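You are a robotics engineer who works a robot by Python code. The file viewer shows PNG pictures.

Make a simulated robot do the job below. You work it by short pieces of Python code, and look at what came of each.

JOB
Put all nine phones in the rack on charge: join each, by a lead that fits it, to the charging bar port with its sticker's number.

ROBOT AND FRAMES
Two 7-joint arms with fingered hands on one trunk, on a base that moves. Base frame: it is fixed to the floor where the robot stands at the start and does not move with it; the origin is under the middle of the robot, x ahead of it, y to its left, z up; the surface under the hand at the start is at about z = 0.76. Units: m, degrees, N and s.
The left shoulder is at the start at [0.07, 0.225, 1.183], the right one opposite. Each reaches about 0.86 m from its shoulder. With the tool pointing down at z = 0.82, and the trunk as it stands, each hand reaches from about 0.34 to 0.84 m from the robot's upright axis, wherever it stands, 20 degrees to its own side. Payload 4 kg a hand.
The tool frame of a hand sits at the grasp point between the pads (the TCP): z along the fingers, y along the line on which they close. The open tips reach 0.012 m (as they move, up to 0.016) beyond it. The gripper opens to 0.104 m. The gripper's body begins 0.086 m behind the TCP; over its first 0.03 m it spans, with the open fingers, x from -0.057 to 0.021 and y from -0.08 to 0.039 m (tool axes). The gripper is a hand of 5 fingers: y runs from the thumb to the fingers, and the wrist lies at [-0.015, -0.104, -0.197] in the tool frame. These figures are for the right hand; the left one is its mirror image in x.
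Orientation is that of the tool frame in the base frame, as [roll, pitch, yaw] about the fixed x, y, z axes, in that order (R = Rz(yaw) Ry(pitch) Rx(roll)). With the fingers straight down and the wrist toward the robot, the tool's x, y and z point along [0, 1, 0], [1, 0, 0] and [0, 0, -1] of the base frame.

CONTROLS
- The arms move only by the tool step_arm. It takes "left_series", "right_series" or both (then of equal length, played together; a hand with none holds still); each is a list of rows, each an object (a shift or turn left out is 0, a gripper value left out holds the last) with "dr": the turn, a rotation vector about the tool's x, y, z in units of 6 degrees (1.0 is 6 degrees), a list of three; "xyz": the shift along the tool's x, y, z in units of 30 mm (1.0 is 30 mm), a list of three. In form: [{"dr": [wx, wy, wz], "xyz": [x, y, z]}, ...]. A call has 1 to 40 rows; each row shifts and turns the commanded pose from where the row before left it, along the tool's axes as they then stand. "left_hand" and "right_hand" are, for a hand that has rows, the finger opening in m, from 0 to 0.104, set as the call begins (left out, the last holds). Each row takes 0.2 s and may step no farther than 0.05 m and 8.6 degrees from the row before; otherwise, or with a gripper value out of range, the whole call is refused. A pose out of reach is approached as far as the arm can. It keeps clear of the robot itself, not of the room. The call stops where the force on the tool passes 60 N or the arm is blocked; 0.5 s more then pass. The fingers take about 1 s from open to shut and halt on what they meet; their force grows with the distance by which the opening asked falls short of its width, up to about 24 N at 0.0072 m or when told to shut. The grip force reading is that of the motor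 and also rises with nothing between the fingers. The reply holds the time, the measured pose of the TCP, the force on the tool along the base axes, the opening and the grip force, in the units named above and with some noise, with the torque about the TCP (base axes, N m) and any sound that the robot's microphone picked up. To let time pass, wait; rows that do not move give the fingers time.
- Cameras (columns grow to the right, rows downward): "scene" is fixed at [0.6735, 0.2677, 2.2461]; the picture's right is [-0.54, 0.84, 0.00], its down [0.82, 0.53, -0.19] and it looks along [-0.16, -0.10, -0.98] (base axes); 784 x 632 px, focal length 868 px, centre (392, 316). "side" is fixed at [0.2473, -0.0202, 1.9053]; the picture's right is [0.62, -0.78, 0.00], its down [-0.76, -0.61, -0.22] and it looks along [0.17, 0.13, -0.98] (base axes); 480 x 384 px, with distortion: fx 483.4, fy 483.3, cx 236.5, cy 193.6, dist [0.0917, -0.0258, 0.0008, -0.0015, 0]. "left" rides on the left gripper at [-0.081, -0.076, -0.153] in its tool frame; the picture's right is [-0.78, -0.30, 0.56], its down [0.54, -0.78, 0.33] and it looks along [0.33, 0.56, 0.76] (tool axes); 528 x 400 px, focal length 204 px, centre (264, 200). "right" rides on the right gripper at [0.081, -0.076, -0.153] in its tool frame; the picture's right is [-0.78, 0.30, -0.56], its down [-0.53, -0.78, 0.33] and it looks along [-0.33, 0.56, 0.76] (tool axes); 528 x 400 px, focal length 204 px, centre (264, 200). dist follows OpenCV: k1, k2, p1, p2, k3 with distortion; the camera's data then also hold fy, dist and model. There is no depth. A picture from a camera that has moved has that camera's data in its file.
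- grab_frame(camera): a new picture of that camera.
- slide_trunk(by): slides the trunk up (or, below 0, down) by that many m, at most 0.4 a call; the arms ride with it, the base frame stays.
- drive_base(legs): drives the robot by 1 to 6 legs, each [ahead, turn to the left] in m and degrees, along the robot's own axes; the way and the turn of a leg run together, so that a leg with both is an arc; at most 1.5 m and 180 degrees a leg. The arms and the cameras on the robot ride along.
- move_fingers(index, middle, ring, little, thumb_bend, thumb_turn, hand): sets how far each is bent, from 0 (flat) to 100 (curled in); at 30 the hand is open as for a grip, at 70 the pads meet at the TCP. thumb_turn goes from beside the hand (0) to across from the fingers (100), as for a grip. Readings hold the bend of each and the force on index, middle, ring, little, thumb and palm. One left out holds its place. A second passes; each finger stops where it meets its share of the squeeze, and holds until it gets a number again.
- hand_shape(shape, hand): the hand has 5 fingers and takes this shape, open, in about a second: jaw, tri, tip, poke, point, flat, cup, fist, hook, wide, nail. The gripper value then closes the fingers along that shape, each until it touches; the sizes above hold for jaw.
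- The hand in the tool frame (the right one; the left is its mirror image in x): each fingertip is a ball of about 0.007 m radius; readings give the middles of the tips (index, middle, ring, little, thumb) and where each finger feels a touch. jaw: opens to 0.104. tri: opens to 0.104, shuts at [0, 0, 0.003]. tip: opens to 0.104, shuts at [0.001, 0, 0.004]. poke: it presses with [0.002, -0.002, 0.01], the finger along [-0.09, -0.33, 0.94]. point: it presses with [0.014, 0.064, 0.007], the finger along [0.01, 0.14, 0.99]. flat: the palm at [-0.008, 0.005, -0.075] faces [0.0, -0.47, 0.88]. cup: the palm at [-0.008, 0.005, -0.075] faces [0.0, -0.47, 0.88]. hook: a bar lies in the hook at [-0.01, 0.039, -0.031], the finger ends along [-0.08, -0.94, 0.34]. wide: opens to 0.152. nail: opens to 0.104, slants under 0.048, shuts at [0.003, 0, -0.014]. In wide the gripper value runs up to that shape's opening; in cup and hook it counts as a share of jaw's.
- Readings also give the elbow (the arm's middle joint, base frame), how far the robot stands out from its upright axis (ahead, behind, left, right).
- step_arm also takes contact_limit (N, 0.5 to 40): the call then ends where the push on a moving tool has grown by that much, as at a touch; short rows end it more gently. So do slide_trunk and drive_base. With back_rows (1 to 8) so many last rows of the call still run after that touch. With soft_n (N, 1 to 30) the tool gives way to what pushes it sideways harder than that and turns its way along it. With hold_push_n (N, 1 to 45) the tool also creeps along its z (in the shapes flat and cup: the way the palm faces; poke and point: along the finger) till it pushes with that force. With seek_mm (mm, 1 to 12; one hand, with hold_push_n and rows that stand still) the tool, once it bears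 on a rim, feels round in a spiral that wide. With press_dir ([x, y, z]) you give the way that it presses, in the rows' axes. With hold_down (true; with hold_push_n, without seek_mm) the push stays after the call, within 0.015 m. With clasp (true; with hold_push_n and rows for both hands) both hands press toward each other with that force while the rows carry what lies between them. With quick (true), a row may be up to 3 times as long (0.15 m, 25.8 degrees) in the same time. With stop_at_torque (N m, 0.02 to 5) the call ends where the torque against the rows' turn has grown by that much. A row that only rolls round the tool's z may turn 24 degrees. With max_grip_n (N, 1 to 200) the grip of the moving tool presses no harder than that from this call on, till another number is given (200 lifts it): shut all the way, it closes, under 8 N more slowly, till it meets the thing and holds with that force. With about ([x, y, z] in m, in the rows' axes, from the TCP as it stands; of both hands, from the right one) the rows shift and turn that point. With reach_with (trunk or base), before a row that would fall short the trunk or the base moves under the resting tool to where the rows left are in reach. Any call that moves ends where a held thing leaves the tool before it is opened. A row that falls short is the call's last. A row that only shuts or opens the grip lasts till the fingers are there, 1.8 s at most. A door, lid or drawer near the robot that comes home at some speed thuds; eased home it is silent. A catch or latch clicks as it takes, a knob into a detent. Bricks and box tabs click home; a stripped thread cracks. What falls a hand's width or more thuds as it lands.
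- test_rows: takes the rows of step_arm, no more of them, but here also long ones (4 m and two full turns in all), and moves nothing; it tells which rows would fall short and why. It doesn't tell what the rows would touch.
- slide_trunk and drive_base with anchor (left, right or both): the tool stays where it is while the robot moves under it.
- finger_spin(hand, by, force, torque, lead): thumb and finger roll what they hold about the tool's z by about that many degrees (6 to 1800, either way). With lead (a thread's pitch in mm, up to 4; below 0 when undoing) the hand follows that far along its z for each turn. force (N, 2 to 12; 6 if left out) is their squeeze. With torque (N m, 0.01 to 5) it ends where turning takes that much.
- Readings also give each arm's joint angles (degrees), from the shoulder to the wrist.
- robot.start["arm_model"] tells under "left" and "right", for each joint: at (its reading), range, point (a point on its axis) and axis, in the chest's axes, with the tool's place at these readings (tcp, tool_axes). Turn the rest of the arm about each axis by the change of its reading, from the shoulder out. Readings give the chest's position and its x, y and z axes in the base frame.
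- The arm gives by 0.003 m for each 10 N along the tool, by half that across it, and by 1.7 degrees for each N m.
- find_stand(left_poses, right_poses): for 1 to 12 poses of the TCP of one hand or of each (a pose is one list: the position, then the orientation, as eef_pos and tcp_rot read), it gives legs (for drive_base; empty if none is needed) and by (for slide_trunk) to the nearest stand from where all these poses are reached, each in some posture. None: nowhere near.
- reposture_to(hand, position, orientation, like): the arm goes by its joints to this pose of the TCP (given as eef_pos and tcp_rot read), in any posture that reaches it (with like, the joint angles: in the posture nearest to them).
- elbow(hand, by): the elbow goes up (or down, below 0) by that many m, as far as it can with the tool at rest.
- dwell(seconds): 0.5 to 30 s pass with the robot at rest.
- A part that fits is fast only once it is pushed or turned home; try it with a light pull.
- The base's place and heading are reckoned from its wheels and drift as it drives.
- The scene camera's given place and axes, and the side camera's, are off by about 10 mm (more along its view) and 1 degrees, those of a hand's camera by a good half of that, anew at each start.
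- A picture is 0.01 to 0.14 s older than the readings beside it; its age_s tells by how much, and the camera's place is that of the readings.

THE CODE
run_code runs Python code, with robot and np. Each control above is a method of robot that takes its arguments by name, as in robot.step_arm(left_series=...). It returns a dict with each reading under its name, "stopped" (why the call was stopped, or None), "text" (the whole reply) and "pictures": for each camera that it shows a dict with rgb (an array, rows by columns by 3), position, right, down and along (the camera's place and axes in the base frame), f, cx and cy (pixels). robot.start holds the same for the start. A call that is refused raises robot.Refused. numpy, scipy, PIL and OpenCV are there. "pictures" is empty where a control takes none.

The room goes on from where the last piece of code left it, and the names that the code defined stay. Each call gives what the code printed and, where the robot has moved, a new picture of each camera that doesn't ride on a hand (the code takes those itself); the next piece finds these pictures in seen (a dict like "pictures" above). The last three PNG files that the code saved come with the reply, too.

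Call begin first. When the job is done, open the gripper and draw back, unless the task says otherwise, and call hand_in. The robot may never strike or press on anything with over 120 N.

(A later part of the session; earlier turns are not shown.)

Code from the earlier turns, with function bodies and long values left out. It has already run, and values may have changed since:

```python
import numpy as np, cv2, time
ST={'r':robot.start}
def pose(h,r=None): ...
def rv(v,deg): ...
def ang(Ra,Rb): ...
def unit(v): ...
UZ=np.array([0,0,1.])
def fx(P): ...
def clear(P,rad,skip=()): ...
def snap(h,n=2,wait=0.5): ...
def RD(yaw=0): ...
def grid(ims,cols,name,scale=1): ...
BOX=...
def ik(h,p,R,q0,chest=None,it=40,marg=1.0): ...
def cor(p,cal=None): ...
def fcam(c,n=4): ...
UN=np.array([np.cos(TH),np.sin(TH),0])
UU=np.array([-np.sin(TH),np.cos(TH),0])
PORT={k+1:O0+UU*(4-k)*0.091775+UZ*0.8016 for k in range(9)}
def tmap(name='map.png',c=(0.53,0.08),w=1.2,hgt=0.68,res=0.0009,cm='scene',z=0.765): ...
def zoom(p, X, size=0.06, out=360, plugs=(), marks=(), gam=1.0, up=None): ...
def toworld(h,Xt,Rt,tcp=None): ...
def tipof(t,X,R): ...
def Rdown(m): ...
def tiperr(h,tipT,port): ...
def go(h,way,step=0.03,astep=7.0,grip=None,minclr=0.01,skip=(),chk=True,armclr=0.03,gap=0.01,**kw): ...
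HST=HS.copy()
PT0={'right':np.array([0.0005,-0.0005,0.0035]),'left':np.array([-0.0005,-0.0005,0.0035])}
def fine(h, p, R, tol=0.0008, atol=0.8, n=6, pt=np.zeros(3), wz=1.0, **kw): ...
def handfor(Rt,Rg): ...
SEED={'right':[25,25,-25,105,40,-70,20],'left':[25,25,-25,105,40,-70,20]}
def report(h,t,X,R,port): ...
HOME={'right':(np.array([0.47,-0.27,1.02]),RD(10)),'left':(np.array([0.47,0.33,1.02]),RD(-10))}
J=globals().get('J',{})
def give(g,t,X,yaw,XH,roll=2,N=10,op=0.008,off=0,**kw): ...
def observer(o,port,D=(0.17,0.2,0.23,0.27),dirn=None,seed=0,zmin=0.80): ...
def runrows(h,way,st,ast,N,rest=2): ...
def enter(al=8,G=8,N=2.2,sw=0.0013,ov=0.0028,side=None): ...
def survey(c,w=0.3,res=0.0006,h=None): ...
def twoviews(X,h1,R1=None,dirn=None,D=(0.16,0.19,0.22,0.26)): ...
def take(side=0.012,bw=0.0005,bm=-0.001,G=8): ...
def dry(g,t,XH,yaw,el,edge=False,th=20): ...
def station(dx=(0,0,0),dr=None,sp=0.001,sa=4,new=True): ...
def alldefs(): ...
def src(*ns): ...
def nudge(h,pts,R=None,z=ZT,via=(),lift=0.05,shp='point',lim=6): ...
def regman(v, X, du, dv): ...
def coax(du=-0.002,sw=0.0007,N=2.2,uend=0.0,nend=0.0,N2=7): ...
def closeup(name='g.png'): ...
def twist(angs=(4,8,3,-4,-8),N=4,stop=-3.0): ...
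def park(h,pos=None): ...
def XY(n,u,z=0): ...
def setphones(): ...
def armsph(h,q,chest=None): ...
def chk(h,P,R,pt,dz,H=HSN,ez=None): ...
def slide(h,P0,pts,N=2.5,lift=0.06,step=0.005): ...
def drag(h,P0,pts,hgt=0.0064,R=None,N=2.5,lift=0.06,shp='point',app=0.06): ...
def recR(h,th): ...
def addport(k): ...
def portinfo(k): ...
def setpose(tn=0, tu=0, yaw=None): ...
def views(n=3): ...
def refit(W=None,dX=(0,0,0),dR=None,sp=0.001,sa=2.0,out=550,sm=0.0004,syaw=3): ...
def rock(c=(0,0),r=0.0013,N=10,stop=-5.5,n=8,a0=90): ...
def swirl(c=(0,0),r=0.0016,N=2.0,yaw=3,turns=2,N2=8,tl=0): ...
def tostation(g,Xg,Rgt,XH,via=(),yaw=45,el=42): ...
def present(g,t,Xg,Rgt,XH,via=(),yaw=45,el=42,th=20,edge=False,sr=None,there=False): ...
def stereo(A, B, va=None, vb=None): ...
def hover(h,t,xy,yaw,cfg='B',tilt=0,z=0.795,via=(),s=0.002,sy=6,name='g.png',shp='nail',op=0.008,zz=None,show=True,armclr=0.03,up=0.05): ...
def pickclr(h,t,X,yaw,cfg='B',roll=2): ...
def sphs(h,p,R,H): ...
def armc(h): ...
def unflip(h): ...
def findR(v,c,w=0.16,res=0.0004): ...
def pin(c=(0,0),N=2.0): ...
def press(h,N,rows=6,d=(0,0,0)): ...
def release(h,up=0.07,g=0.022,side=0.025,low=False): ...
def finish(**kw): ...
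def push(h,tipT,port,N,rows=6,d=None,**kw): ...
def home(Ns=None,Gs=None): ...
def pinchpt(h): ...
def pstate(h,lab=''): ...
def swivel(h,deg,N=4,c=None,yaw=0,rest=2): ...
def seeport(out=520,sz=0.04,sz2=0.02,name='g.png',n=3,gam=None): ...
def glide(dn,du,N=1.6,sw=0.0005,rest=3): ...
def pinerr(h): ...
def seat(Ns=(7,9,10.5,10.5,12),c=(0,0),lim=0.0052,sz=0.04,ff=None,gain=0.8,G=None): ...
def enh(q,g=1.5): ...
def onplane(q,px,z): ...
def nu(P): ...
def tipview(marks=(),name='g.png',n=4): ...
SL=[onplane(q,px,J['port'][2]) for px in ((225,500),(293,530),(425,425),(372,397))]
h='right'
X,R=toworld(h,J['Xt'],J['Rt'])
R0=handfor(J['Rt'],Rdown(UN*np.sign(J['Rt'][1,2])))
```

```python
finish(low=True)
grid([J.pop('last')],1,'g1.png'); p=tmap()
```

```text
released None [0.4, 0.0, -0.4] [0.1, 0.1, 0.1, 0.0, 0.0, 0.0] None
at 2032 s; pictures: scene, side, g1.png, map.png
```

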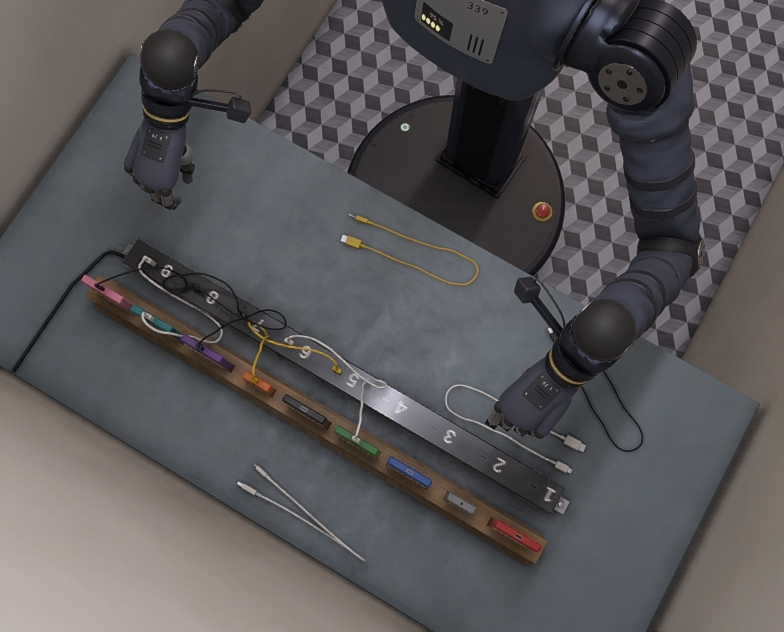

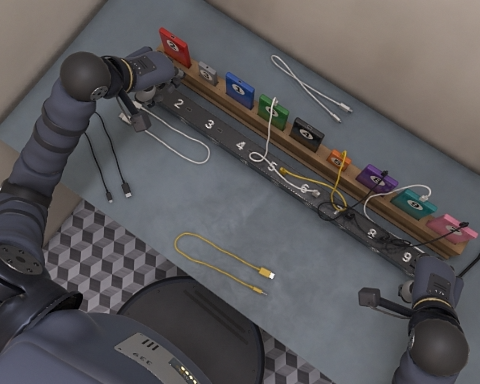

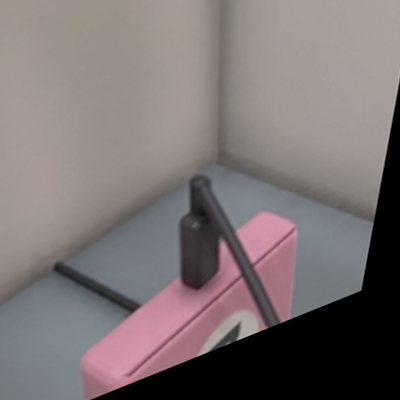

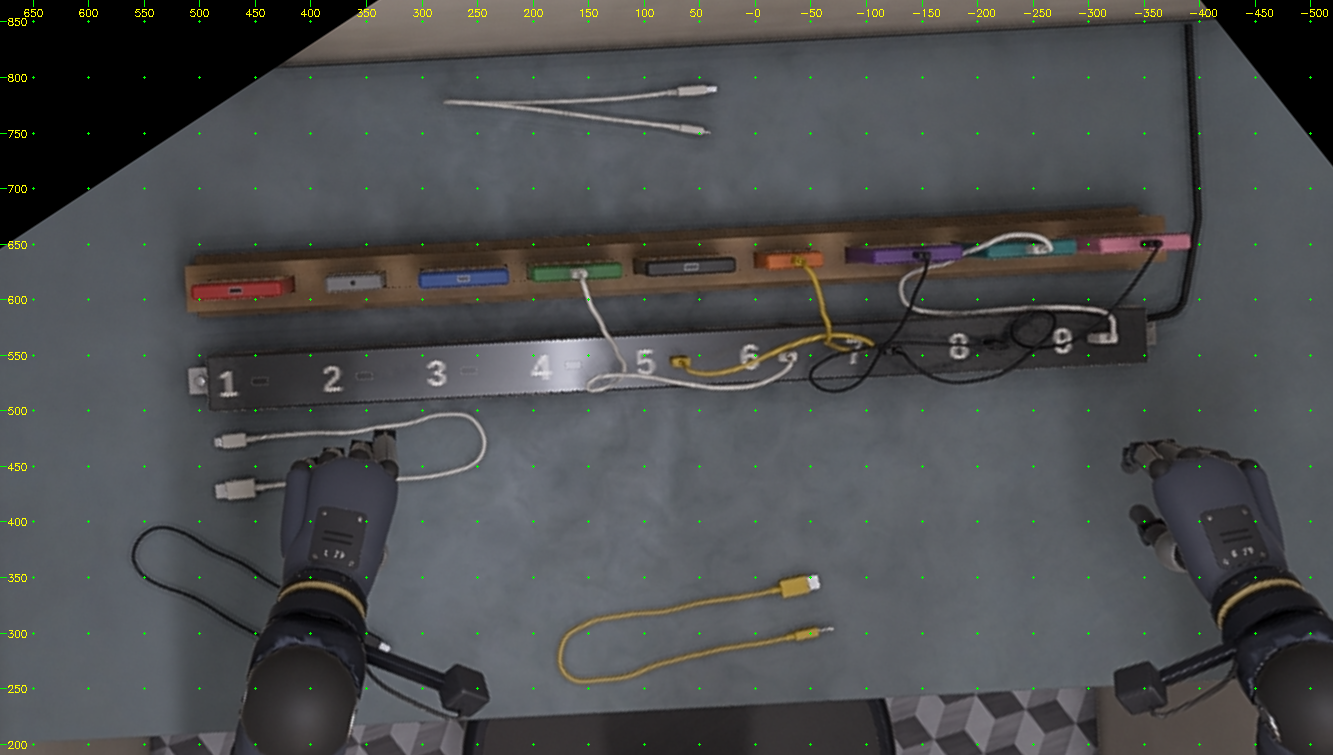

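```python
for n in ['peek','tri','go','tuck','armc','clear','handsph','sphs','fine','setphones']: 
    try: src(n)
    except Exception as e: print(n,'?')
vs=cor(fcam('scene',4)); vd=cor(fcam('side',6))
C=np.array([0.777,0.17,0.78])
grid([zoom(vs,C,0.3,600,up=[1,0,0]),zoom(vd,C,0.3,600)],2,'g.png')
```

```text
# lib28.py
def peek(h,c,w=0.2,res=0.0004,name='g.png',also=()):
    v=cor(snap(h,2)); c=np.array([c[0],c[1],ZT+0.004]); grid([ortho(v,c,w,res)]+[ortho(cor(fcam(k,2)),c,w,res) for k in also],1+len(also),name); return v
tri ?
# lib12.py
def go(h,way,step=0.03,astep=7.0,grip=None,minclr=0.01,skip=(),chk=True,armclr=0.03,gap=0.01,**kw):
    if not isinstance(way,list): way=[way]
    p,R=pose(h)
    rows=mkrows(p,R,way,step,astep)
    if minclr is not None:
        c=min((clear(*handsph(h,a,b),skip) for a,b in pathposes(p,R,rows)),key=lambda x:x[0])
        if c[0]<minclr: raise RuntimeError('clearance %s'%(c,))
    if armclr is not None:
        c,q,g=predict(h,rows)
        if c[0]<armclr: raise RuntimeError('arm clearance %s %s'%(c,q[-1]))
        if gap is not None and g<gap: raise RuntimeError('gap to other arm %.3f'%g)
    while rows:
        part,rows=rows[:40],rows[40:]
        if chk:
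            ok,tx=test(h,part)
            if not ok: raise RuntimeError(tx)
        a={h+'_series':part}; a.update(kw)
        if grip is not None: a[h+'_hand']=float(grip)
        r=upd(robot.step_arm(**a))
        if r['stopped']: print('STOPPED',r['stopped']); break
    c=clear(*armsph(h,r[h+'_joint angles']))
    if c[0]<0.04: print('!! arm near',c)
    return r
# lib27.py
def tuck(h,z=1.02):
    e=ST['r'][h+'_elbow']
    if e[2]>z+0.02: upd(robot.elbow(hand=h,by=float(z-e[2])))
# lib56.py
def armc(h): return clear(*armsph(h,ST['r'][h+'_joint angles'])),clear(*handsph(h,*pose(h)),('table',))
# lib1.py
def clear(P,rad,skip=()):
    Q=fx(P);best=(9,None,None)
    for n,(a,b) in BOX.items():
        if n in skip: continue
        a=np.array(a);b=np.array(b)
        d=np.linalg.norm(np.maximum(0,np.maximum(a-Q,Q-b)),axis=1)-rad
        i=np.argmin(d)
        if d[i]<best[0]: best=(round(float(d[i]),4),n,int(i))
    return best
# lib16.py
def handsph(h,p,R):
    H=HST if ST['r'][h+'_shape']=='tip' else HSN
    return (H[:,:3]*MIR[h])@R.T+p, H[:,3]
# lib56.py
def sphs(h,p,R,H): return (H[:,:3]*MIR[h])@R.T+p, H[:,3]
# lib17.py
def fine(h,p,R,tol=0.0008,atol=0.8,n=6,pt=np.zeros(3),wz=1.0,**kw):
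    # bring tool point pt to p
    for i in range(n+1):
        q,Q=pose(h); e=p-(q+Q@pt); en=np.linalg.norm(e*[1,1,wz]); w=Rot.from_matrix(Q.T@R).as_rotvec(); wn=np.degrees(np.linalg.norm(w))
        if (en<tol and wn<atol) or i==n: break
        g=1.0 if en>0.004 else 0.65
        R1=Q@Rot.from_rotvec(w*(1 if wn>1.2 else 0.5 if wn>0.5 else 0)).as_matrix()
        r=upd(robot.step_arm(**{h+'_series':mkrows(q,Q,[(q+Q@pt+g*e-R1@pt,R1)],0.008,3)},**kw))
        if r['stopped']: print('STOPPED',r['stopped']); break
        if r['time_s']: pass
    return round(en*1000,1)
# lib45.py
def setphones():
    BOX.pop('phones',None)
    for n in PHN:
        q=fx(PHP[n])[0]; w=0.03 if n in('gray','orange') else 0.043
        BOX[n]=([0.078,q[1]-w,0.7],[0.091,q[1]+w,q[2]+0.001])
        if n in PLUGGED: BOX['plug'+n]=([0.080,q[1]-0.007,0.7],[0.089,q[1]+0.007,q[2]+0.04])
at 2032 s; pictures: g.png
```

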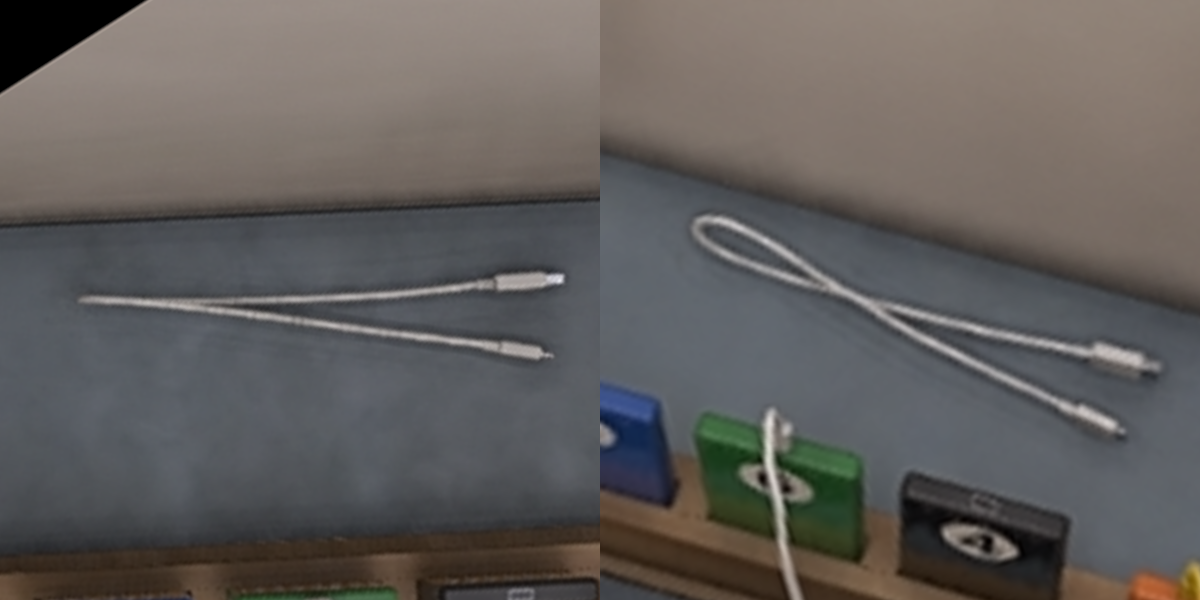

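```python
qs=zoom(vs,C,0.3,600,up=[1,0,0]); qd=zoom(vd,C,0.3,600)
def ray(q,px): return unit(q['along']+q['right']*(px[0]-q['cx'])/q['f']+q['down']*(px[1]-q['cy'])/q['f'])
def strand(pxs,line):
    n=np.cross(ray(qs,line[0]),ray(qs,line[1])); out=[]
    for px in pxs:
        d=ray(qd,(px[0]-600,px[1])); s=n@(qs['position']-qd['position'])/(n@d); out.append(qd['position']+d*s)
    return np.array(out)
top=strand([(695,232),(703,219),(722,217),(755,235),(800,265),(850,296),(950,345),(1060,403),(1100,420)],[(85,300),(490,345)])
bot=strand([(700,245),(740,263),(800,282),(930,315),(1000,337),(1085,352),(1120,358)],[(85,300),(400,294)])
print(top.round(4)); print(bot.round(4))
h='left'
for dz in (0,-0.12):
  for y in (0.24,0.26):
    for yaw in (0,20,40):
      for pitch in (0,10,20):
        R=rv(UZ,yaw)@rv([0,1,0],-pitch)@RD(0); P=np.array([0.777,y,0.795]); p=P-R@PT0[h]
        q,e=ik(h,p-[0,0,dz],R,SEED[h] if isinstance(SEED,dict) else ST['r'][h+'_joint angles'],it=80); A,ra=armsph(h,q)
        print(dz,y,yaw,pitch,q.round(),round(e,4),clear(*sphs(h,p,R,HST)),clear(A+[0,0,dz],ra))
```

```text
[[0.7765 0.2801 0.7815]
 [0.7741 0.273  0.804 ]
 [0.7718 0.261  0.8177]
 [0.7702 0.2432 0.8132]
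 [0.7686 0.2193 0.7998]
 [0.7666 0.1924 0.7879]
 [0.7612 0.1376 0.7816]
 [0.7557 0.0776 0.7692]
 [0.7533 0.0561 0.7702]]
[[0.7772 0.2787 0.767 ]
 [0.7783 0.2577 0.759 ]
 [0.7791 0.225  0.7581]
 [0.7801 0.1548 0.7672]
 [0.7811 0.1177 0.7663]
 [0.781  0.0738 0.7807]
 [0.781  0.0561 0.7868]]
0 0.24 0 0 [ 62.  11. -76.  18.  64. -31.  14.] 0.0287 (-0.0086, 'wall', 2) (0.0282, 'blue', 11)
0 0.24 0 10 [ 57.   6. -27.  13.  27. -22.   1.] 0.0002 (-0.0013, 'wall', 2) (0.0136, 'blue', 11)
0 0.24 0 20 [ 46.   9. -24.  31.  13. -17.  13.] 0.0003 (-0.0206, 'green', 15) (-0.0126, 'blue', 11)
0 0.24 20 0 [ 59.   5. -37.  18.  10. -41.  40.] 0.0203 (-0.0074, 'wall', 2) (0.0191, 'pluggreen', 11)
0 0.24 20 10 [ 60.   0. -27.   7. -14. -27.  52.] 0.0014 (-0.006, 'pluggreen', 14) (-0.0063, 'pluggreen', 11)
0 0.24 20 20 [ 47.   2. -19.  27. -35. -29.  63.] 0.0002 (-0.019, 'pluggreen', 14) (-0.0188, 'pluggreen', 11)
0 0.24 40 0 [ 58.   1. -23.  19. -13. -52.  62.] 0.0322 (-0.0015, 'wall', 2) (0.0137, 'pluggreen', 11)
0 0.24 40 10 [ 62.  -4. -14.   3. -40. -41.  78.] 0.0249 (-0.0087, 'pluggreen', 14) (-0.0147, 'pluggreen', 11)
0 0.24 40 20 [ 58.  -6. -10.   5. -63. -41.  93.] 0.0205 (-0.0214, 'pluggreen', 14) (-0.0324, 'pluggreen', 11)
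0 0.26 0 0 [ 62.  12. -76.  18.  67. -30.  10.] 0.031 (-0.0096, 'wall', 2) (0.0275, 'blue', 11)
0 0.26 0 10 [ 60.   6. -25.   7.  34. -20.  -9.] 0.0007 (-0.0023, 'wall', 2) (0.0139, 'blue', 11)
0 0.26 0 20 [ 47.  11. -25.  29.  19. -16.   8.] 0.0 (-0.0198, 'green', 15) (-0.013, 'blue', 11)
0 0.26 20 0 [ 59.   7. -39.  18.  14. -40.  39.] 0.0207 (-0.0084, 'wall', 2) (0.0319, 'pluggreen', 11)
0 0.26 20 10 [ 60.   2. -26.   7. -12. -26.  49.] 0.0012 (-0.0015, 'wall', 2) (0.0119, 'pluggreen', 11)
0 0.26 20 20 [ 47.   4. -18.  28. -33. -28.  60.] 0.0001 (-0.0135, 'blue', 13) (-0.0133, 'blue', 11)
0 0.26 40 0 [ 58.   2. -22.  18. -12. -51.  60.] 0.0317 (-0.0025, 'wall', 2) (0.0214, 'pluggreen', 11)
0 0.26 40 10 [ 62.  -2. -12.   3. -41. -40.  77.] 0.0235 (-0.0075, 'pluggreen', 14) (-0.0106, 'pluggreen', 11)
0 0.26 40 20 [ 59.  -4.  -7.   5. -65. -40.  93.] 0.0194 (-0.0345, 'pluggreen', 14) (-0.041, 'pluggreen', 11)
-0.12 0.24 0 0 [ 61.  12. -30.  35.  27. -55.   8.] 0.0001 (-0.0086, 'wall', 2) (0.0352, 'blue', 9)
-0.12 0.24 0 10 [ 52.  15. -28.  51.  21. -50.  14.] 0.0 (-0.0013, 'wall', 2) (0.012, 'blue', 10)
-0.12 0.24 0 20 [ 44.  16. -24.  59.  14. -41.  17.] 0.0002 (-0.0206, 'green', 15) (-0.0127, 'blue', 11)
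-0.12 0.24 20 0 [ 61.   8. -29.  35.   9. -60.  35.] 0.0001 (-0.0074, 'wall', 2) (0.0185, 'pluggreen', 9)
-0.12 0.24 20 10 [ 52.  10. -28.  49.  -1. -58.  41.] 0.0001 (-0.006, 'pluggreen', 14) (-0.0062, 'pluggreen', 11)
-0.12 0.24 20 20 [ 45.  10. -25.  57. -14. -52.  46.] 0.0002 (-0.019, 'pluggreen', 14) (-0.0189, 'pluggreen', 11)
-0.12 0.24 40 0 [ 68.   1. -28.  21.  -4. -63.  57.] 0.0001 (-0.0015, 'wall', 2) (0.0043, 'pluggreen', 9)
-0.12 0.24 40 10 [ 58.   3. -28.  37. -16. -66.  63.] 0.0 (-0.0087, 'pluggreen', 14) (-0.0247, 'pluggreen', 9)
-0.12 0.24 40 20 [ 52.   2. -27.  44. -29. -64.  69.] 0.0001 (-0.0214, 'pluggreen', 14) (-0.0273, 'pluggreen', 10)
-0.12 0.26 0 0 [ 62.  13. -30.  34.  29. -54.   6.] 0.0001 (-0.0096, 'wall', 2) (0.0355, 'blue', 9)
-0.12 0.26 0 10 [ 52.  17. -27.  50.  23. -49.  11.] 0.0001 (-0.0023, 'wall', 2) (0.0122, 'blue', 10)
-0.12 0.26 0 20 [ 44.  18. -24.  59.  17. -41.  15.] 0.0002 (-0.0198, 'green', 15) (-0.013, 'blue', 11)
-0.12 0.26 20 0 [ 61.  10. -29.  35.  11. -59.  33.] 0.0001 (-0.0084, 'wall', 2) (0.0341, 'pluggreen', 9)
-0.12 0.26 20 10 [ 52.  12. -27.  50.   1. -57.  39.] 0.0001 (-0.0015, 'wall', 2) (0.0119, 'pluggreen', 11)
-0.12 0.26 20 20 [ 45.  11. -24.  58. -12. -51.  44.] 0.0001 (-0.0135, 'blue', 13) (-0.0133, 'blue', 11)
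-0.12 0.26 40 0 [ 67.   3. -28.  22.  -3. -63.  55.] 0.0 (-0.0025, 'wall', 2) (0.0122, 'pluggreen', 9)
-0.12 0.26 40 10 [ 57.   5. -27.  38. -15. -65.  61.] 0.0 (-0.0075, 'pluggreen', 14) (-0.02, 'pluggreen', 10)
-0.12 0.26 40 20 [ 51.   4. -26.  45. -28. -63.  67.] 0.0 (-0.0345, 'pluggreen', 14) (-0.0382, 'pluggreen', 10)
at 2032 s; pictures: none, as the robot has not moved
```

```python
print(HST.round(3))
res=[]
for dz in (-0.12,-0.18):
  for y in (0.235,0.25):
    for yaw in (0,-15,-30,-45,-60):
      for pitch in (0,5,10,15,20):
       for roll in (0,15):
        R=rv([1,0,0],-roll)@rv([0,1,0],-pitch)@rv(UZ,yaw)@RD(0); P=np.array([0.768,y,0.792]); p=P-R@PT0[h]
        c1=clear(*sphs(h,p,R,HST))
        if c1[0]<0.005: continue
        q,e=ik(h,p-[0,0,dz],R,np.array([55,12,-28,45,20,-52,10.]),it=60); A,ra=armsph(h,q); c2=clear(A+[0,0,dz],ra)
        if e<1e-3: res.append((min(c1[0]+0.008,c2[0]),dz,y,yaw,pitch,roll,q.round(),c1,c2))
res.sort(key=lambda x:-x[0])
for r_ in res[:16]: print(r_)
```

```text
[[ 0.001  0.018  0.004  0.009]
 [ 0.001 -0.018  0.003  0.009]
 [ 0.002  0.04  -0.035  0.012]
 [ 0.001 -0.028 -0.022  0.012]
 [ 0.005  0.035 -0.07   0.014]
 [ 0.002 -0.04  -0.07   0.022]
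 [-0.011  0.02  -0.042  0.012]
 [-0.028  0.018 -0.046  0.012]
 [-0.046  0.012 -0.055  0.012]
 [-0.04   0.01  -0.09   0.02 ]
 [-0.04  -0.03  -0.11   0.022]
 [ 0.     0.    -0.1    0.025]
 [-0.015 -0.05  -0.125  0.035]
 [-0.015 -0.075 -0.16   0.035]
 [-0.015 -0.104 -0.197  0.041]
 [ 0.086 -0.085 -0.165  0.026]
 [ 0.045 -0.085 -0.165  0.014]]
(0.0146, -0.12, 0.25, -30, 5, 15, array([ 70.,  13., -16.,   7.,  69., -52., -60.]), (0.0066, 'blue', 15), (0.0284, 'red', 10))
(0.0146, -0.18, 0.25, -30, 5, 15, array([ 64.,  18., -18.,  31.,  63., -60., -42.]), (0.0066, 'blue', 15), (0.0201, 'red', 9))
(0.014499999999999999, -0.12, 0.235, -30, 5, 15, array([ 65.,  14., -17.,  18.,  67., -53., -52.]), (0.0065, 'blue', 15), (0.0196, 'blue', 9))
(0.0137, -0.18, 0.235, -30, 5, 15, array([ 63.,  17., -19.,  34.,  62., -60., -39.]), (0.0065, 'blue', 15), (0.0137, 'blue', 8))
(0.0131, -0.12, 0.25, -15, 5, 15, array([ 57.,  17., -19.,  35.,  54., -51., -24.]), (0.0051, 'wall', 2), (0.0166, 'blue', 9))
(0.012, -0.18, 0.25, -15, 5, 15, array([ 58.,  19., -19.,  44.,  51., -58., -16.]), (0.0051, 'wall', 2), (0.012, 'blue', 9))
(0.0096, -0.12, 0.235, -15, 5, 15, array([ 56.,  16., -19.,  37.,  53., -51., -21.]), (0.0059, 'wall', 2), (0.0096, 'blue', 10))
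(0.0043, -0.18, 0.235, -15, 5, 15, array([ 57.,  18., -19.,  46.,  49., -58., -14.]), (0.0059, 'wall', 2), (0.0043, 'blue', 9))
at 2032 s; pictures: none, as the robot has not moved
```

```python
C=np.array([0.55,0.10,0.85])
vl=cor(snap('left',3,0)); vr=cor(snap('right',3,0))
qs=zoom(vs,C,0.3,500,up=[1,0,0]); qd=zoom(vd,C,0.3,500); ql=zoom(vl,C,0.3,500); qr=zoom(vr,C,0.3,500)
grid([qs,qd,ql,qr],2,'g.png'); print(vl['position'],vr['position'])
print([ (k,v) for k,v in BOX.items() if k.startswith('port')])
```

```text
[0.3838 0.2645 1.1777] [ 0.386  -0.1704  1.1643]
[('port6', ([-0.005, np.float64(-0.099775), 0.7], [0.005, np.float64(-0.08377500000000002), 0.85])), ('port7', ([-0.005, np.float64(-0.19155000000000003), 0.7], [0.005, np.float64(-0.17555), 0.85])), ('port9', ([-0.005, np.float64(-0.37510000000000004), 0.7], [0.005, np.float64(-0.35910000000000003), 0.85])), ('port8', ([-0.005, np.float64(-0.283325), 0.7], [0.005, np.float64(-0.267325), 0.85])), ('port5', ([-0.005, np.float64(-0.008), 0.7], [0.005, np.float64(0.008), 0.85]))]
at 2032 s; pictures: g.png
```

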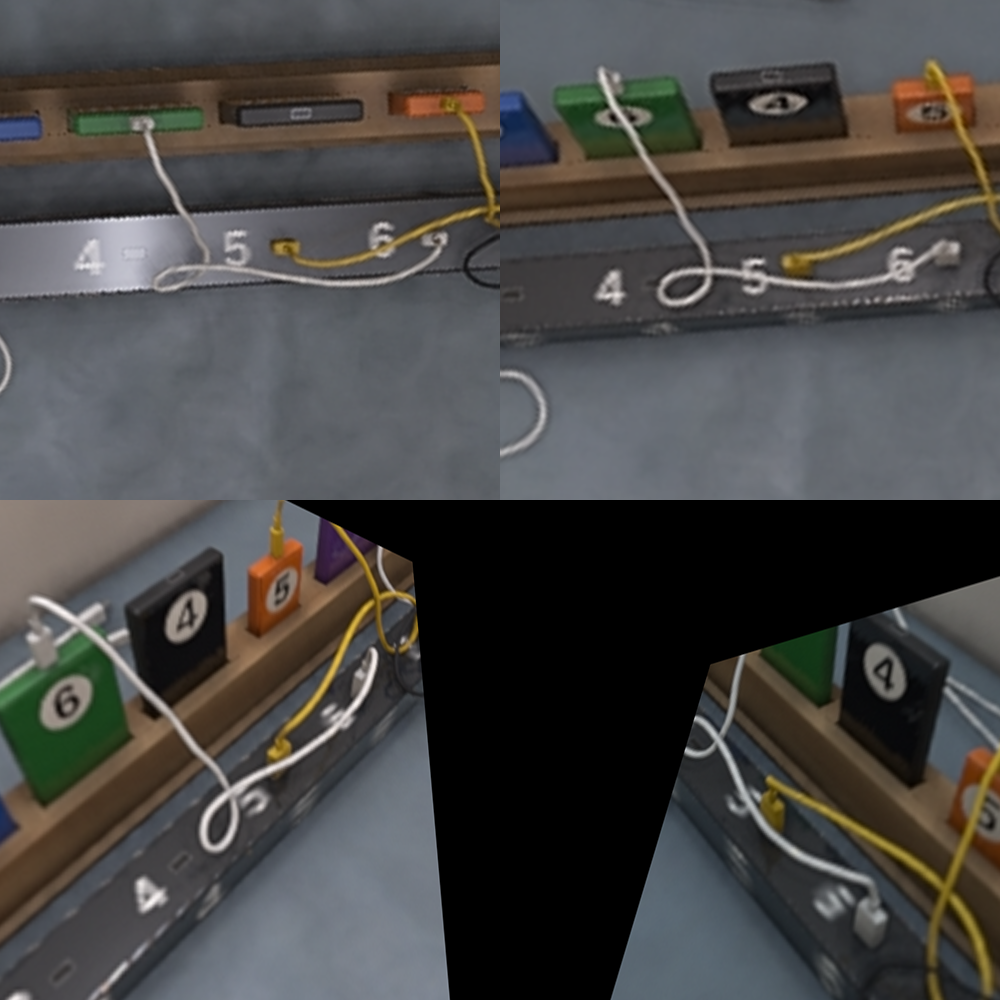

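```python
def tri3(obs):
    A=np.zeros((3,3)); b=np.zeros(3)
    for q,px in obs:
        d=ray(q,px); M=np.eye(3)-np.outer(d,d); A+=M; b+=M@q['position']
    X=np.linalg.solve(A,b); return X,[round(1000*np.linalg.norm(np.cross(X-q['position'],ray(q,px))),1) for q,px in obs]
for o in ([(qs,(156,283)),(qd,(160,292)),(ql,(203,335))],[(qs,(205,267)),(qd,(208,272)),(ql,(232,297))],[(qs,(320,284)),(qd,(325,286)),(ql,(318,240)),(qr,(290,358))],[(qs,(190,228)),(qd,(192,232)),(ql,(205,255))],[(qs,(165,178)),(qd,(160,165)),(ql,(140,185))]):
    X,e=tri3(o); print(X.round(4),((fx(X)-fx(PORT[4]))[0]*1000).round(),e)
```

```text
[0.5293 0.1558 0.8412] [-16. -10.  40.] [np.float64(0.3), np.float64(1.6), np.float64(1.4)]
[0.5389 0.1262 0.8396] [ -7. -40.  38.] [np.float64(0.3), np.float64(0.8), np.float64(0.7)]
[0.5346 0.0497 0.8199] [ -16. -116.   18.] [np.float64(9.5), np.float64(7.5), np.float64(4.1), np.float64(11.8)]
[0.5604 0.1325 0.8622] [ 14. -34.  61.] [np.float64(5.7), np.float64(1.9), np.float64(5.5)]
[0.5915 0.1473 0.9058] [ 46. -21. 104.] [np.float64(9.1), np.float64(4.8), np.float64(6.8)]
at 2032 s; pictures: none, as the robot has not moved
```

```python
drag('left',(0.429,0.467),[(0.410,0.467)],hgt=0.0076,lift=0.07)
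X,yw=hover('left','A',(0.412,0.467),93,s=0.004)
```

```text
down [0.4296 0.4669 0.7746] True
slid [0.4112 0.4661 0.7726] [-0.9, -0.5, 1.4] None
plug [0.4136 0.4663 0.7633] 95.7 q [-12.7, 24.4, 26.8, 95.8, 40.2, -59.6, -22.0] elbow [0.0203, 0.3712, 0.9728] pick clearance ((0.036, 'bar', 2), (0.1458, 'table', 11))
at 2047 s; pictures: scene, side, g.png
```

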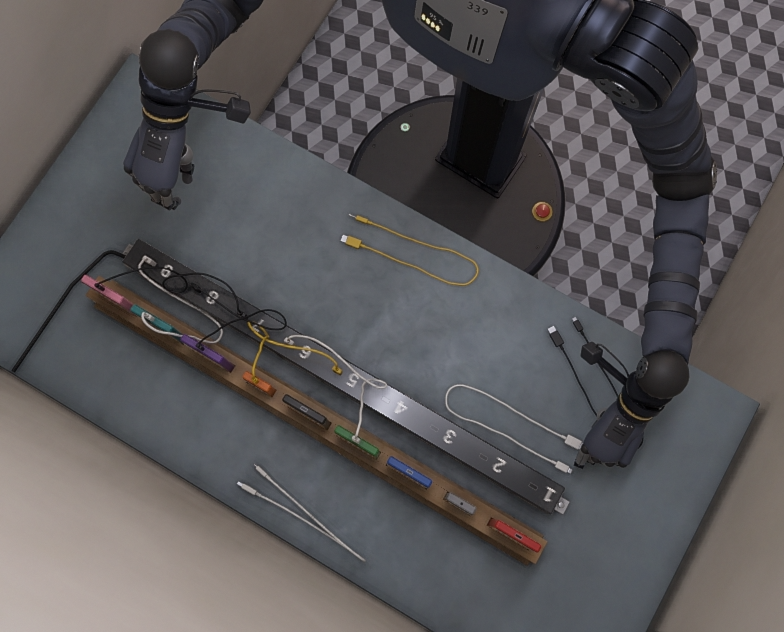

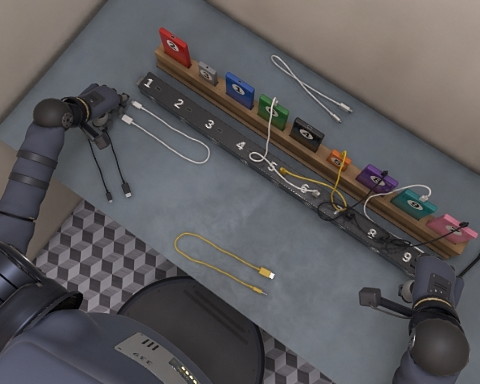

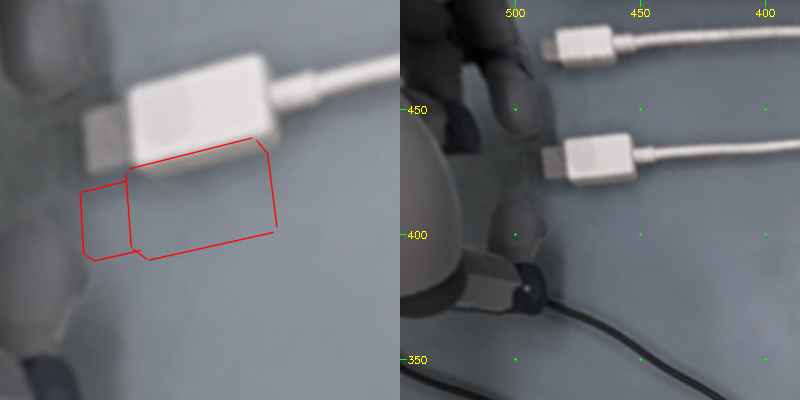

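```python
src('nudge')
X,yw=hover('left','A',(0.429,0.466),93,up=0.0)
```

```text
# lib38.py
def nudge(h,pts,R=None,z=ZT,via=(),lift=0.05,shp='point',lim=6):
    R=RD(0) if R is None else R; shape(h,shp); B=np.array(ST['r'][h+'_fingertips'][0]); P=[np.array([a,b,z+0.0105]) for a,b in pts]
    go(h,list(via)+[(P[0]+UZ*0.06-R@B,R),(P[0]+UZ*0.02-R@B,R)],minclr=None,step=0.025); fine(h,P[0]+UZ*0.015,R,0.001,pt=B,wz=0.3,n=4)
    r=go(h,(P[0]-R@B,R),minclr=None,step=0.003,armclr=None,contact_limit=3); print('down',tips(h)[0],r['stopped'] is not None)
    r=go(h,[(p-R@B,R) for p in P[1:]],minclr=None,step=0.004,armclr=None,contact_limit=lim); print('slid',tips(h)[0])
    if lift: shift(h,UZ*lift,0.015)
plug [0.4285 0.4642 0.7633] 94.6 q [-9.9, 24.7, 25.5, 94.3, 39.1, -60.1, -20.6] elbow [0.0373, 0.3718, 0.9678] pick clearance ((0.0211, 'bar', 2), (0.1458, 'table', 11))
at 2048 s; pictures: scene, side, g.png
```

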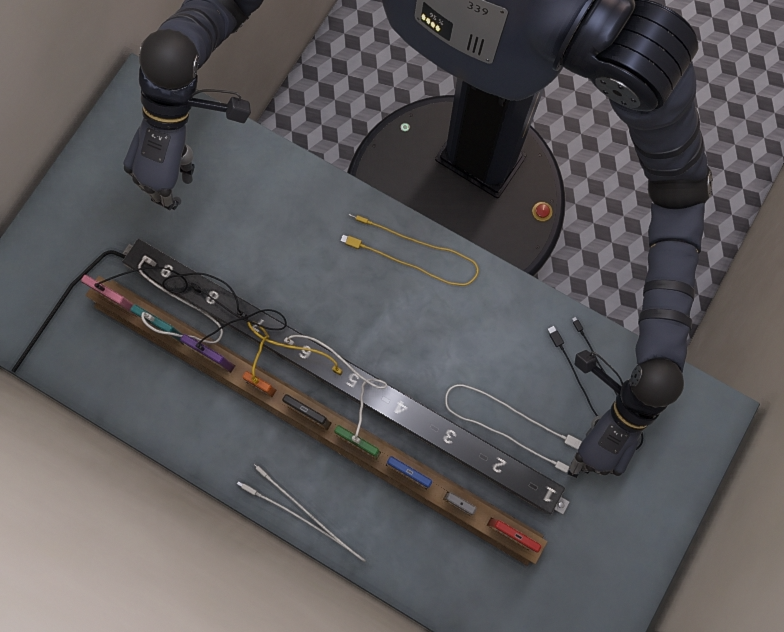

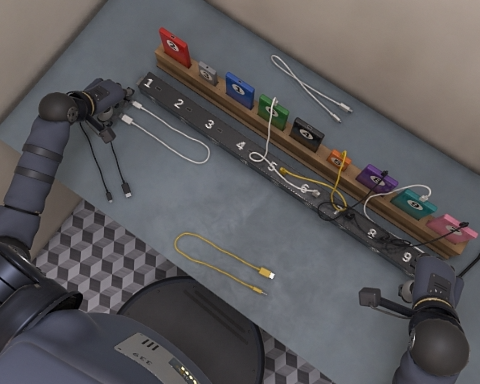

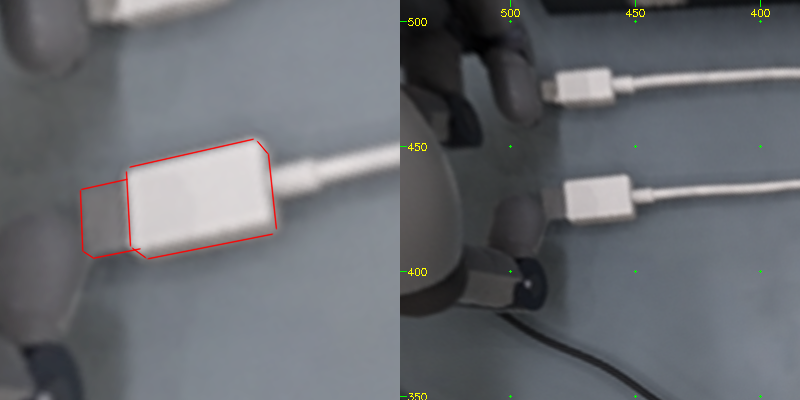

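```python
dry('left','A',(0.44,0.02,0.96),45,42,th=15)
give('left','A',X,yw,(0.44,0.02,0.96),th=15)
```

```text
left [ 17.   5. -10. 102.  60. -95.  -2.] 0.0 (0.1076, 'port5', 8) (0.14, 'table', 2)
right [  0.  25. -30. 116.  73. -26. -40.] 0.0001 (0.1468, 'port6', 1) (0.1805, 'wallR', 2)
down: along -0.9 across -1.3 tip heights [8.9 8.4] [4.4, 0.0, 0.1, 0.1, 0.0, 0.1]
shut: heights [9.5 8.8] 0.0115 [9.6, 0.1, 0.0, 0.0, 10.7, 0.0] None
lift None 0.0107 [7.9, 0.0, 0.0, 0.1, 7.8, 0.0]
 t 2062.5 gap 0.0106 ff [7.7, 0.0, 0.0, 0.0, 7.8, 0.0] F [0.0, 0.4, -0.5] tips [-0.0029, 0.0124, -0.013] [-0.002, -0.0146, -0.0147] touch [[-0.0009, 0.0075, -0.0107], None, None, None, [-0.0006, -0.0086, -0.0119]] pos [0.4415, 0.0166, 0.9481] stop None []
fit shift [ 0.1 -0.1  1.2] [0.1 1.2 0.1] receiver sees it off by [-0.1 -0.2  0.2]
at 2063 s; pictures: scene, side, g.png
```

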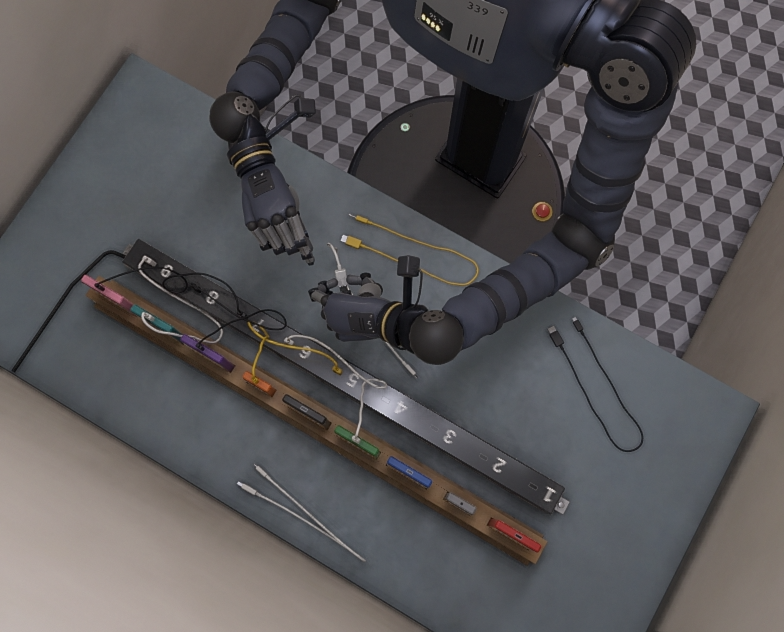

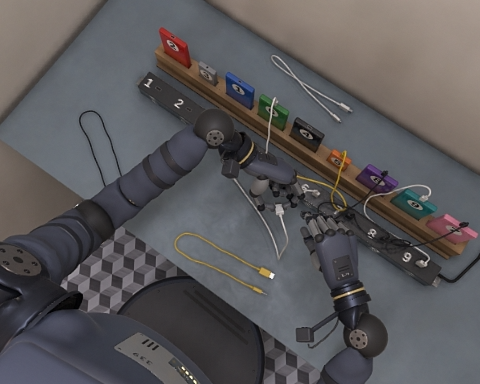

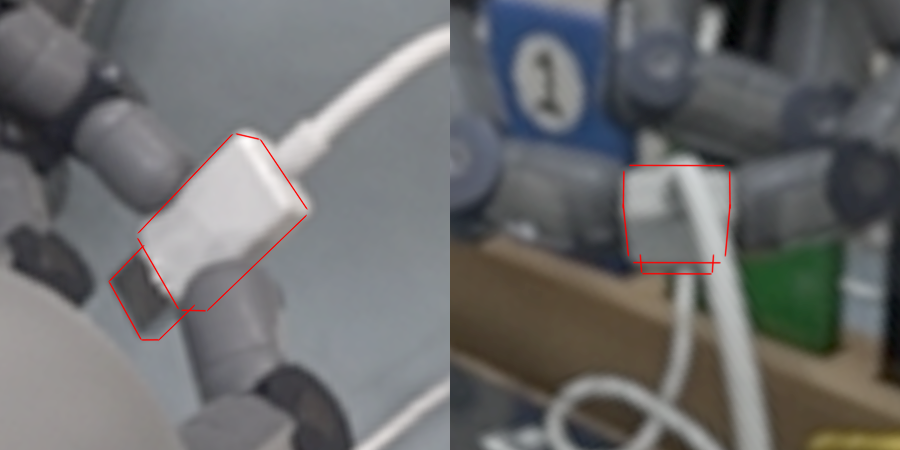

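```python
take()
```

```text
receiver off (a,w,m) [ 0.2 -0.  -0.1] [0.0, 0.1, 0.1, 0.0, 0.0, 0.1]
shut t 2068.2 gap 0.0014 ff [8.0, 0.0, 0.0, 0.0, 8.3, 0.0] F [0.3, -0.1, 0.8] tips [0.0005, 0.0082, 0.0043] [0.0001, -0.0087, 0.0032] touch [[0.0001, 0.0046, 0.0034], None, None, None, [0.0002, -0.0038, 0.0024]] pos [0.4389, 0.015, 0.9644] stop None []
t 2072.7 touch-ball idx [ 1.2 -4.2  0.3] th [-0.2  5.  -0.2] centres apart 16.9 mid touch [0.8 0.2 3.8] N 8.1
centre-pinch (a,w,m) [ 3.1 -0.2  0.4]
at 2073 s; pictures: scene, side, g0.png
```

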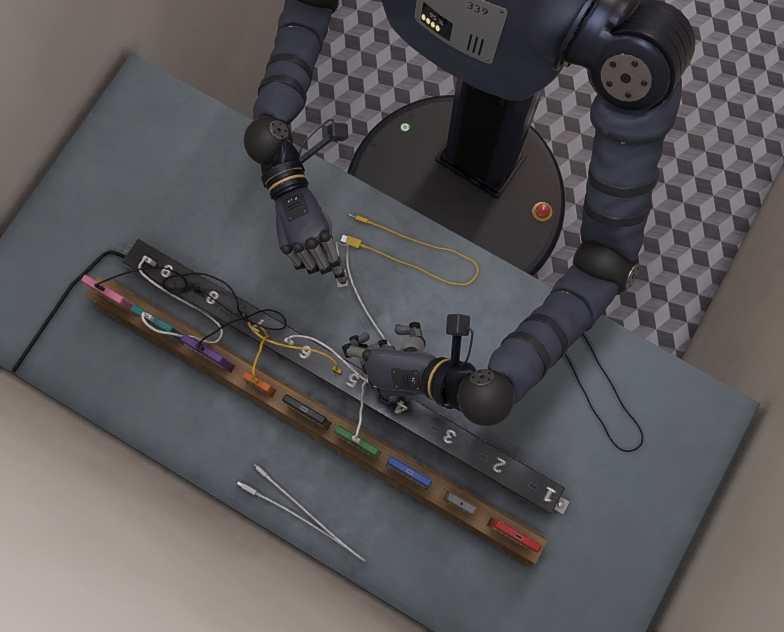

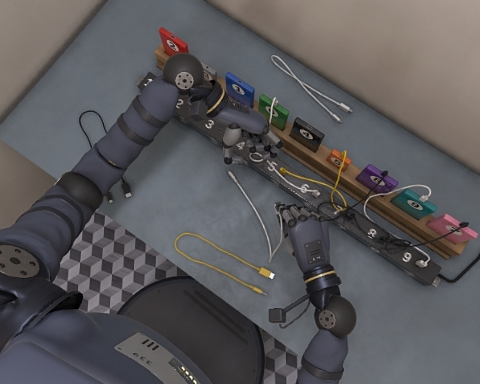

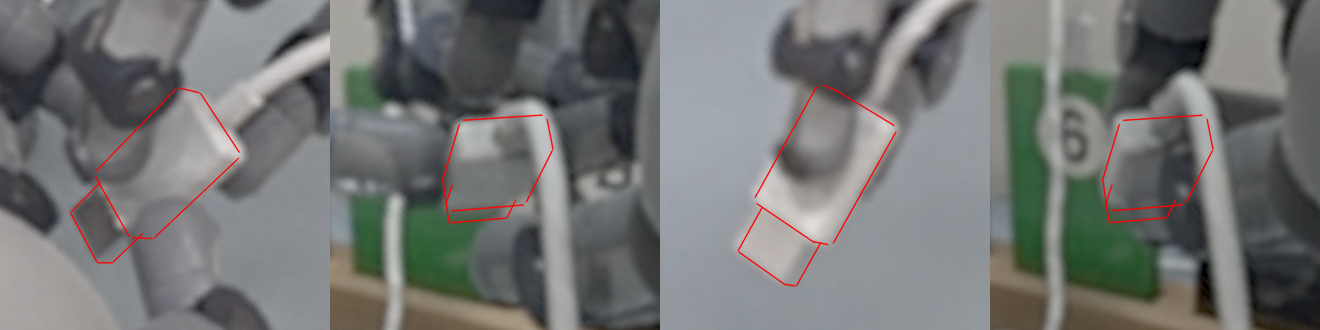

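```python
p,R=pose('left')
go('left',[(p+[-0.04,0.12,0.03],R),(np.array([0.44,0.42,1.02]),HOME['left'][1])],minclr=0.003)
h='right'; t='A'; port,names=portinfo(4); J.update(port=port,names=names,k=4)
tipT=tipof(t,J['Xt'],J['Rt']); RI=handfor(J['Rt'],Rdown(UN*np.sign(J['Rt'][1,2])))
W_=[np.array([0.47,0.12,0.93]),np.array([0.49,0.21,0.90]),port+UU*0.04+UZ*0.06-UN*0.005]
go(h,[(w-RI@tipT,RI) for w in W_],step=0.02,astep=6,minclr=0.002)
print(ST['r'][h+'_ft_force'],ST['r'][h+'_elbow'])
r=go(h,[(port+UU*0.035+UZ*0.012-RI@tipT,RI),(port+UZ*0.008-RI@tipT,RI)],step=0.005,minclr=0.002,contact_limit=3)
print(r[h+'_ft_force'],r[h+'_finger forces'],tiperr(h,tipT,port))
fine(h,port+UZ*0.005,RI,0.0012,pt=tipT,n=3)
observer('left',port); refit()
```

```text
[-0.3, 0.0, -0.3] [0.3557, -0.1634, 1.1045]
[-0.1, -0.5, 0.5] [7.9, 0.0, 0.1, 0.0, 7.9, 0.0] [-1.7 -1.2  8.4]
reg [array([-0.2, -0. , -0.3]), array([ 0.2, -0.1,  0.1])]
t 2095.5 touch-ball idx [ 0.9 -4.2 -0.1] th [ 0.1  4.7 -0.1] centres apart 16.9 mid touch [0.8 0.  3.6] N 7.9
tilt n -0.6 u -1.3 yaw -3.1 tip err [-1.5 -0.3  5.4] centre-pinch (a,w,m) [ 3.  -0.8  0.6]
fit moved [-0.  -0.8 -0. ] [ 2.7  0.6 -1.5] tips [0.0005 0.0082 0.0043] [ 0.0001 -0.0087  0.0032] 7.9
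at 2096 s; pictures: scene, side, g.png
```

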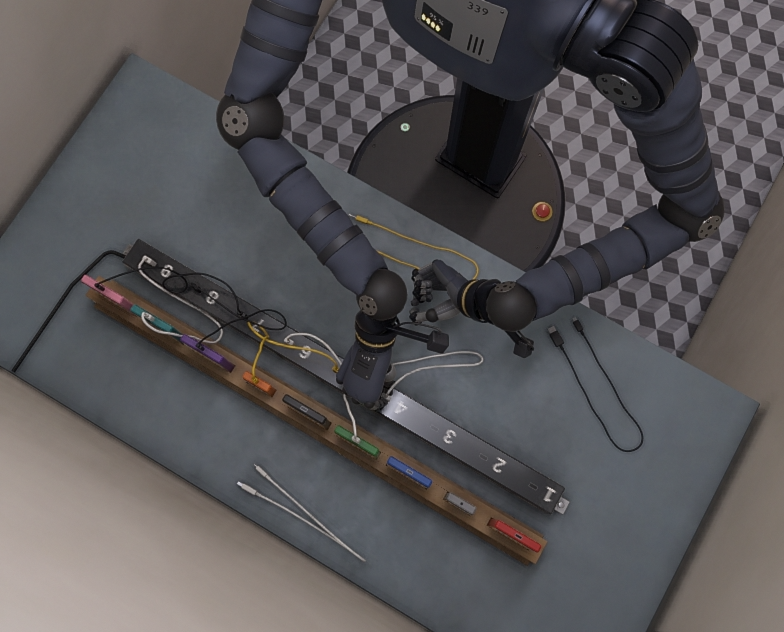

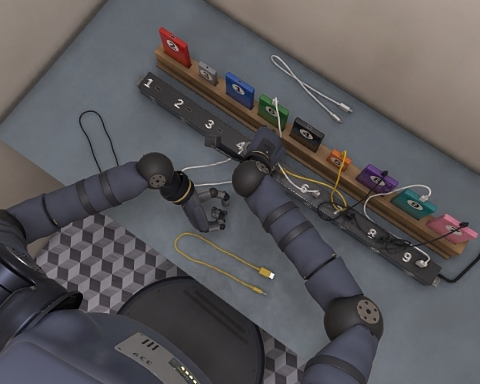

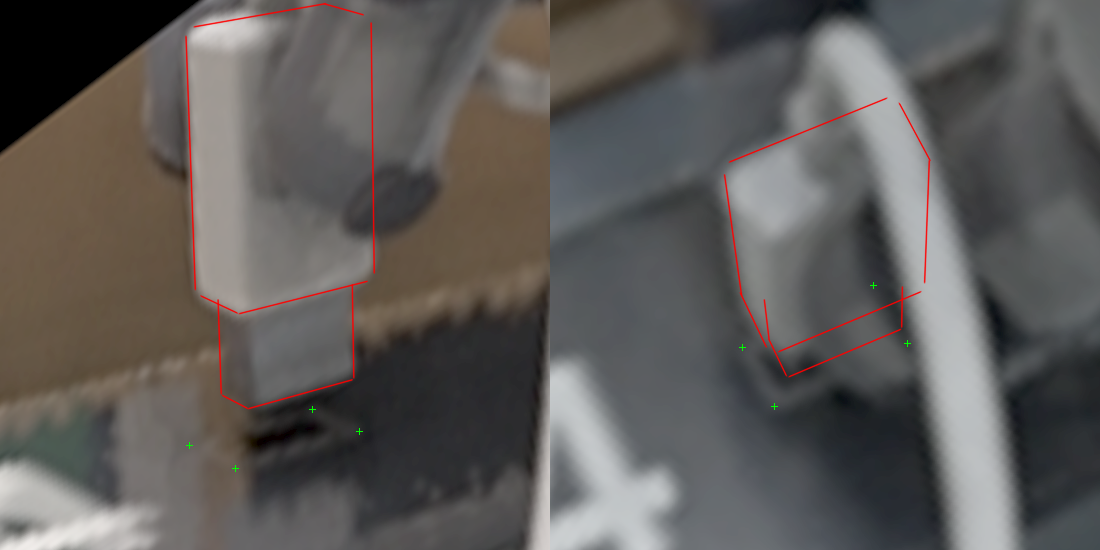

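```python
d=enter(); pstate('right')
```

```text
edge [ 0.1 -1.8  3. ]
touch [ 0.9 -2.1 -1.4] [0.3 0.1 2.2]
slid edge [ 0.6 -8.4 -3. ] [0.3 1.  1.4]
4.5N edge [ 0.7 -8.4 -3.3] [-0.  -0.2  3.6]
upright tip [-0.7  0.  -2. ] [-0.4 -1.4  5.3]
push 7 err [ 0.7 -0.9 -2.7] F(n,u,z) [-0.2 -1.4  5.7] ff 11.2 11.9 dx 2.1 heard None 
 pinch [ 1.   0.7 22.3] lineyaw 10.9 lean 16.7 F [-0.2 -1.4  5.7] ff 11.2 11.9 dx 2.1 dy 17.8
at 2113 s; pictures: scene, side, g.png
```

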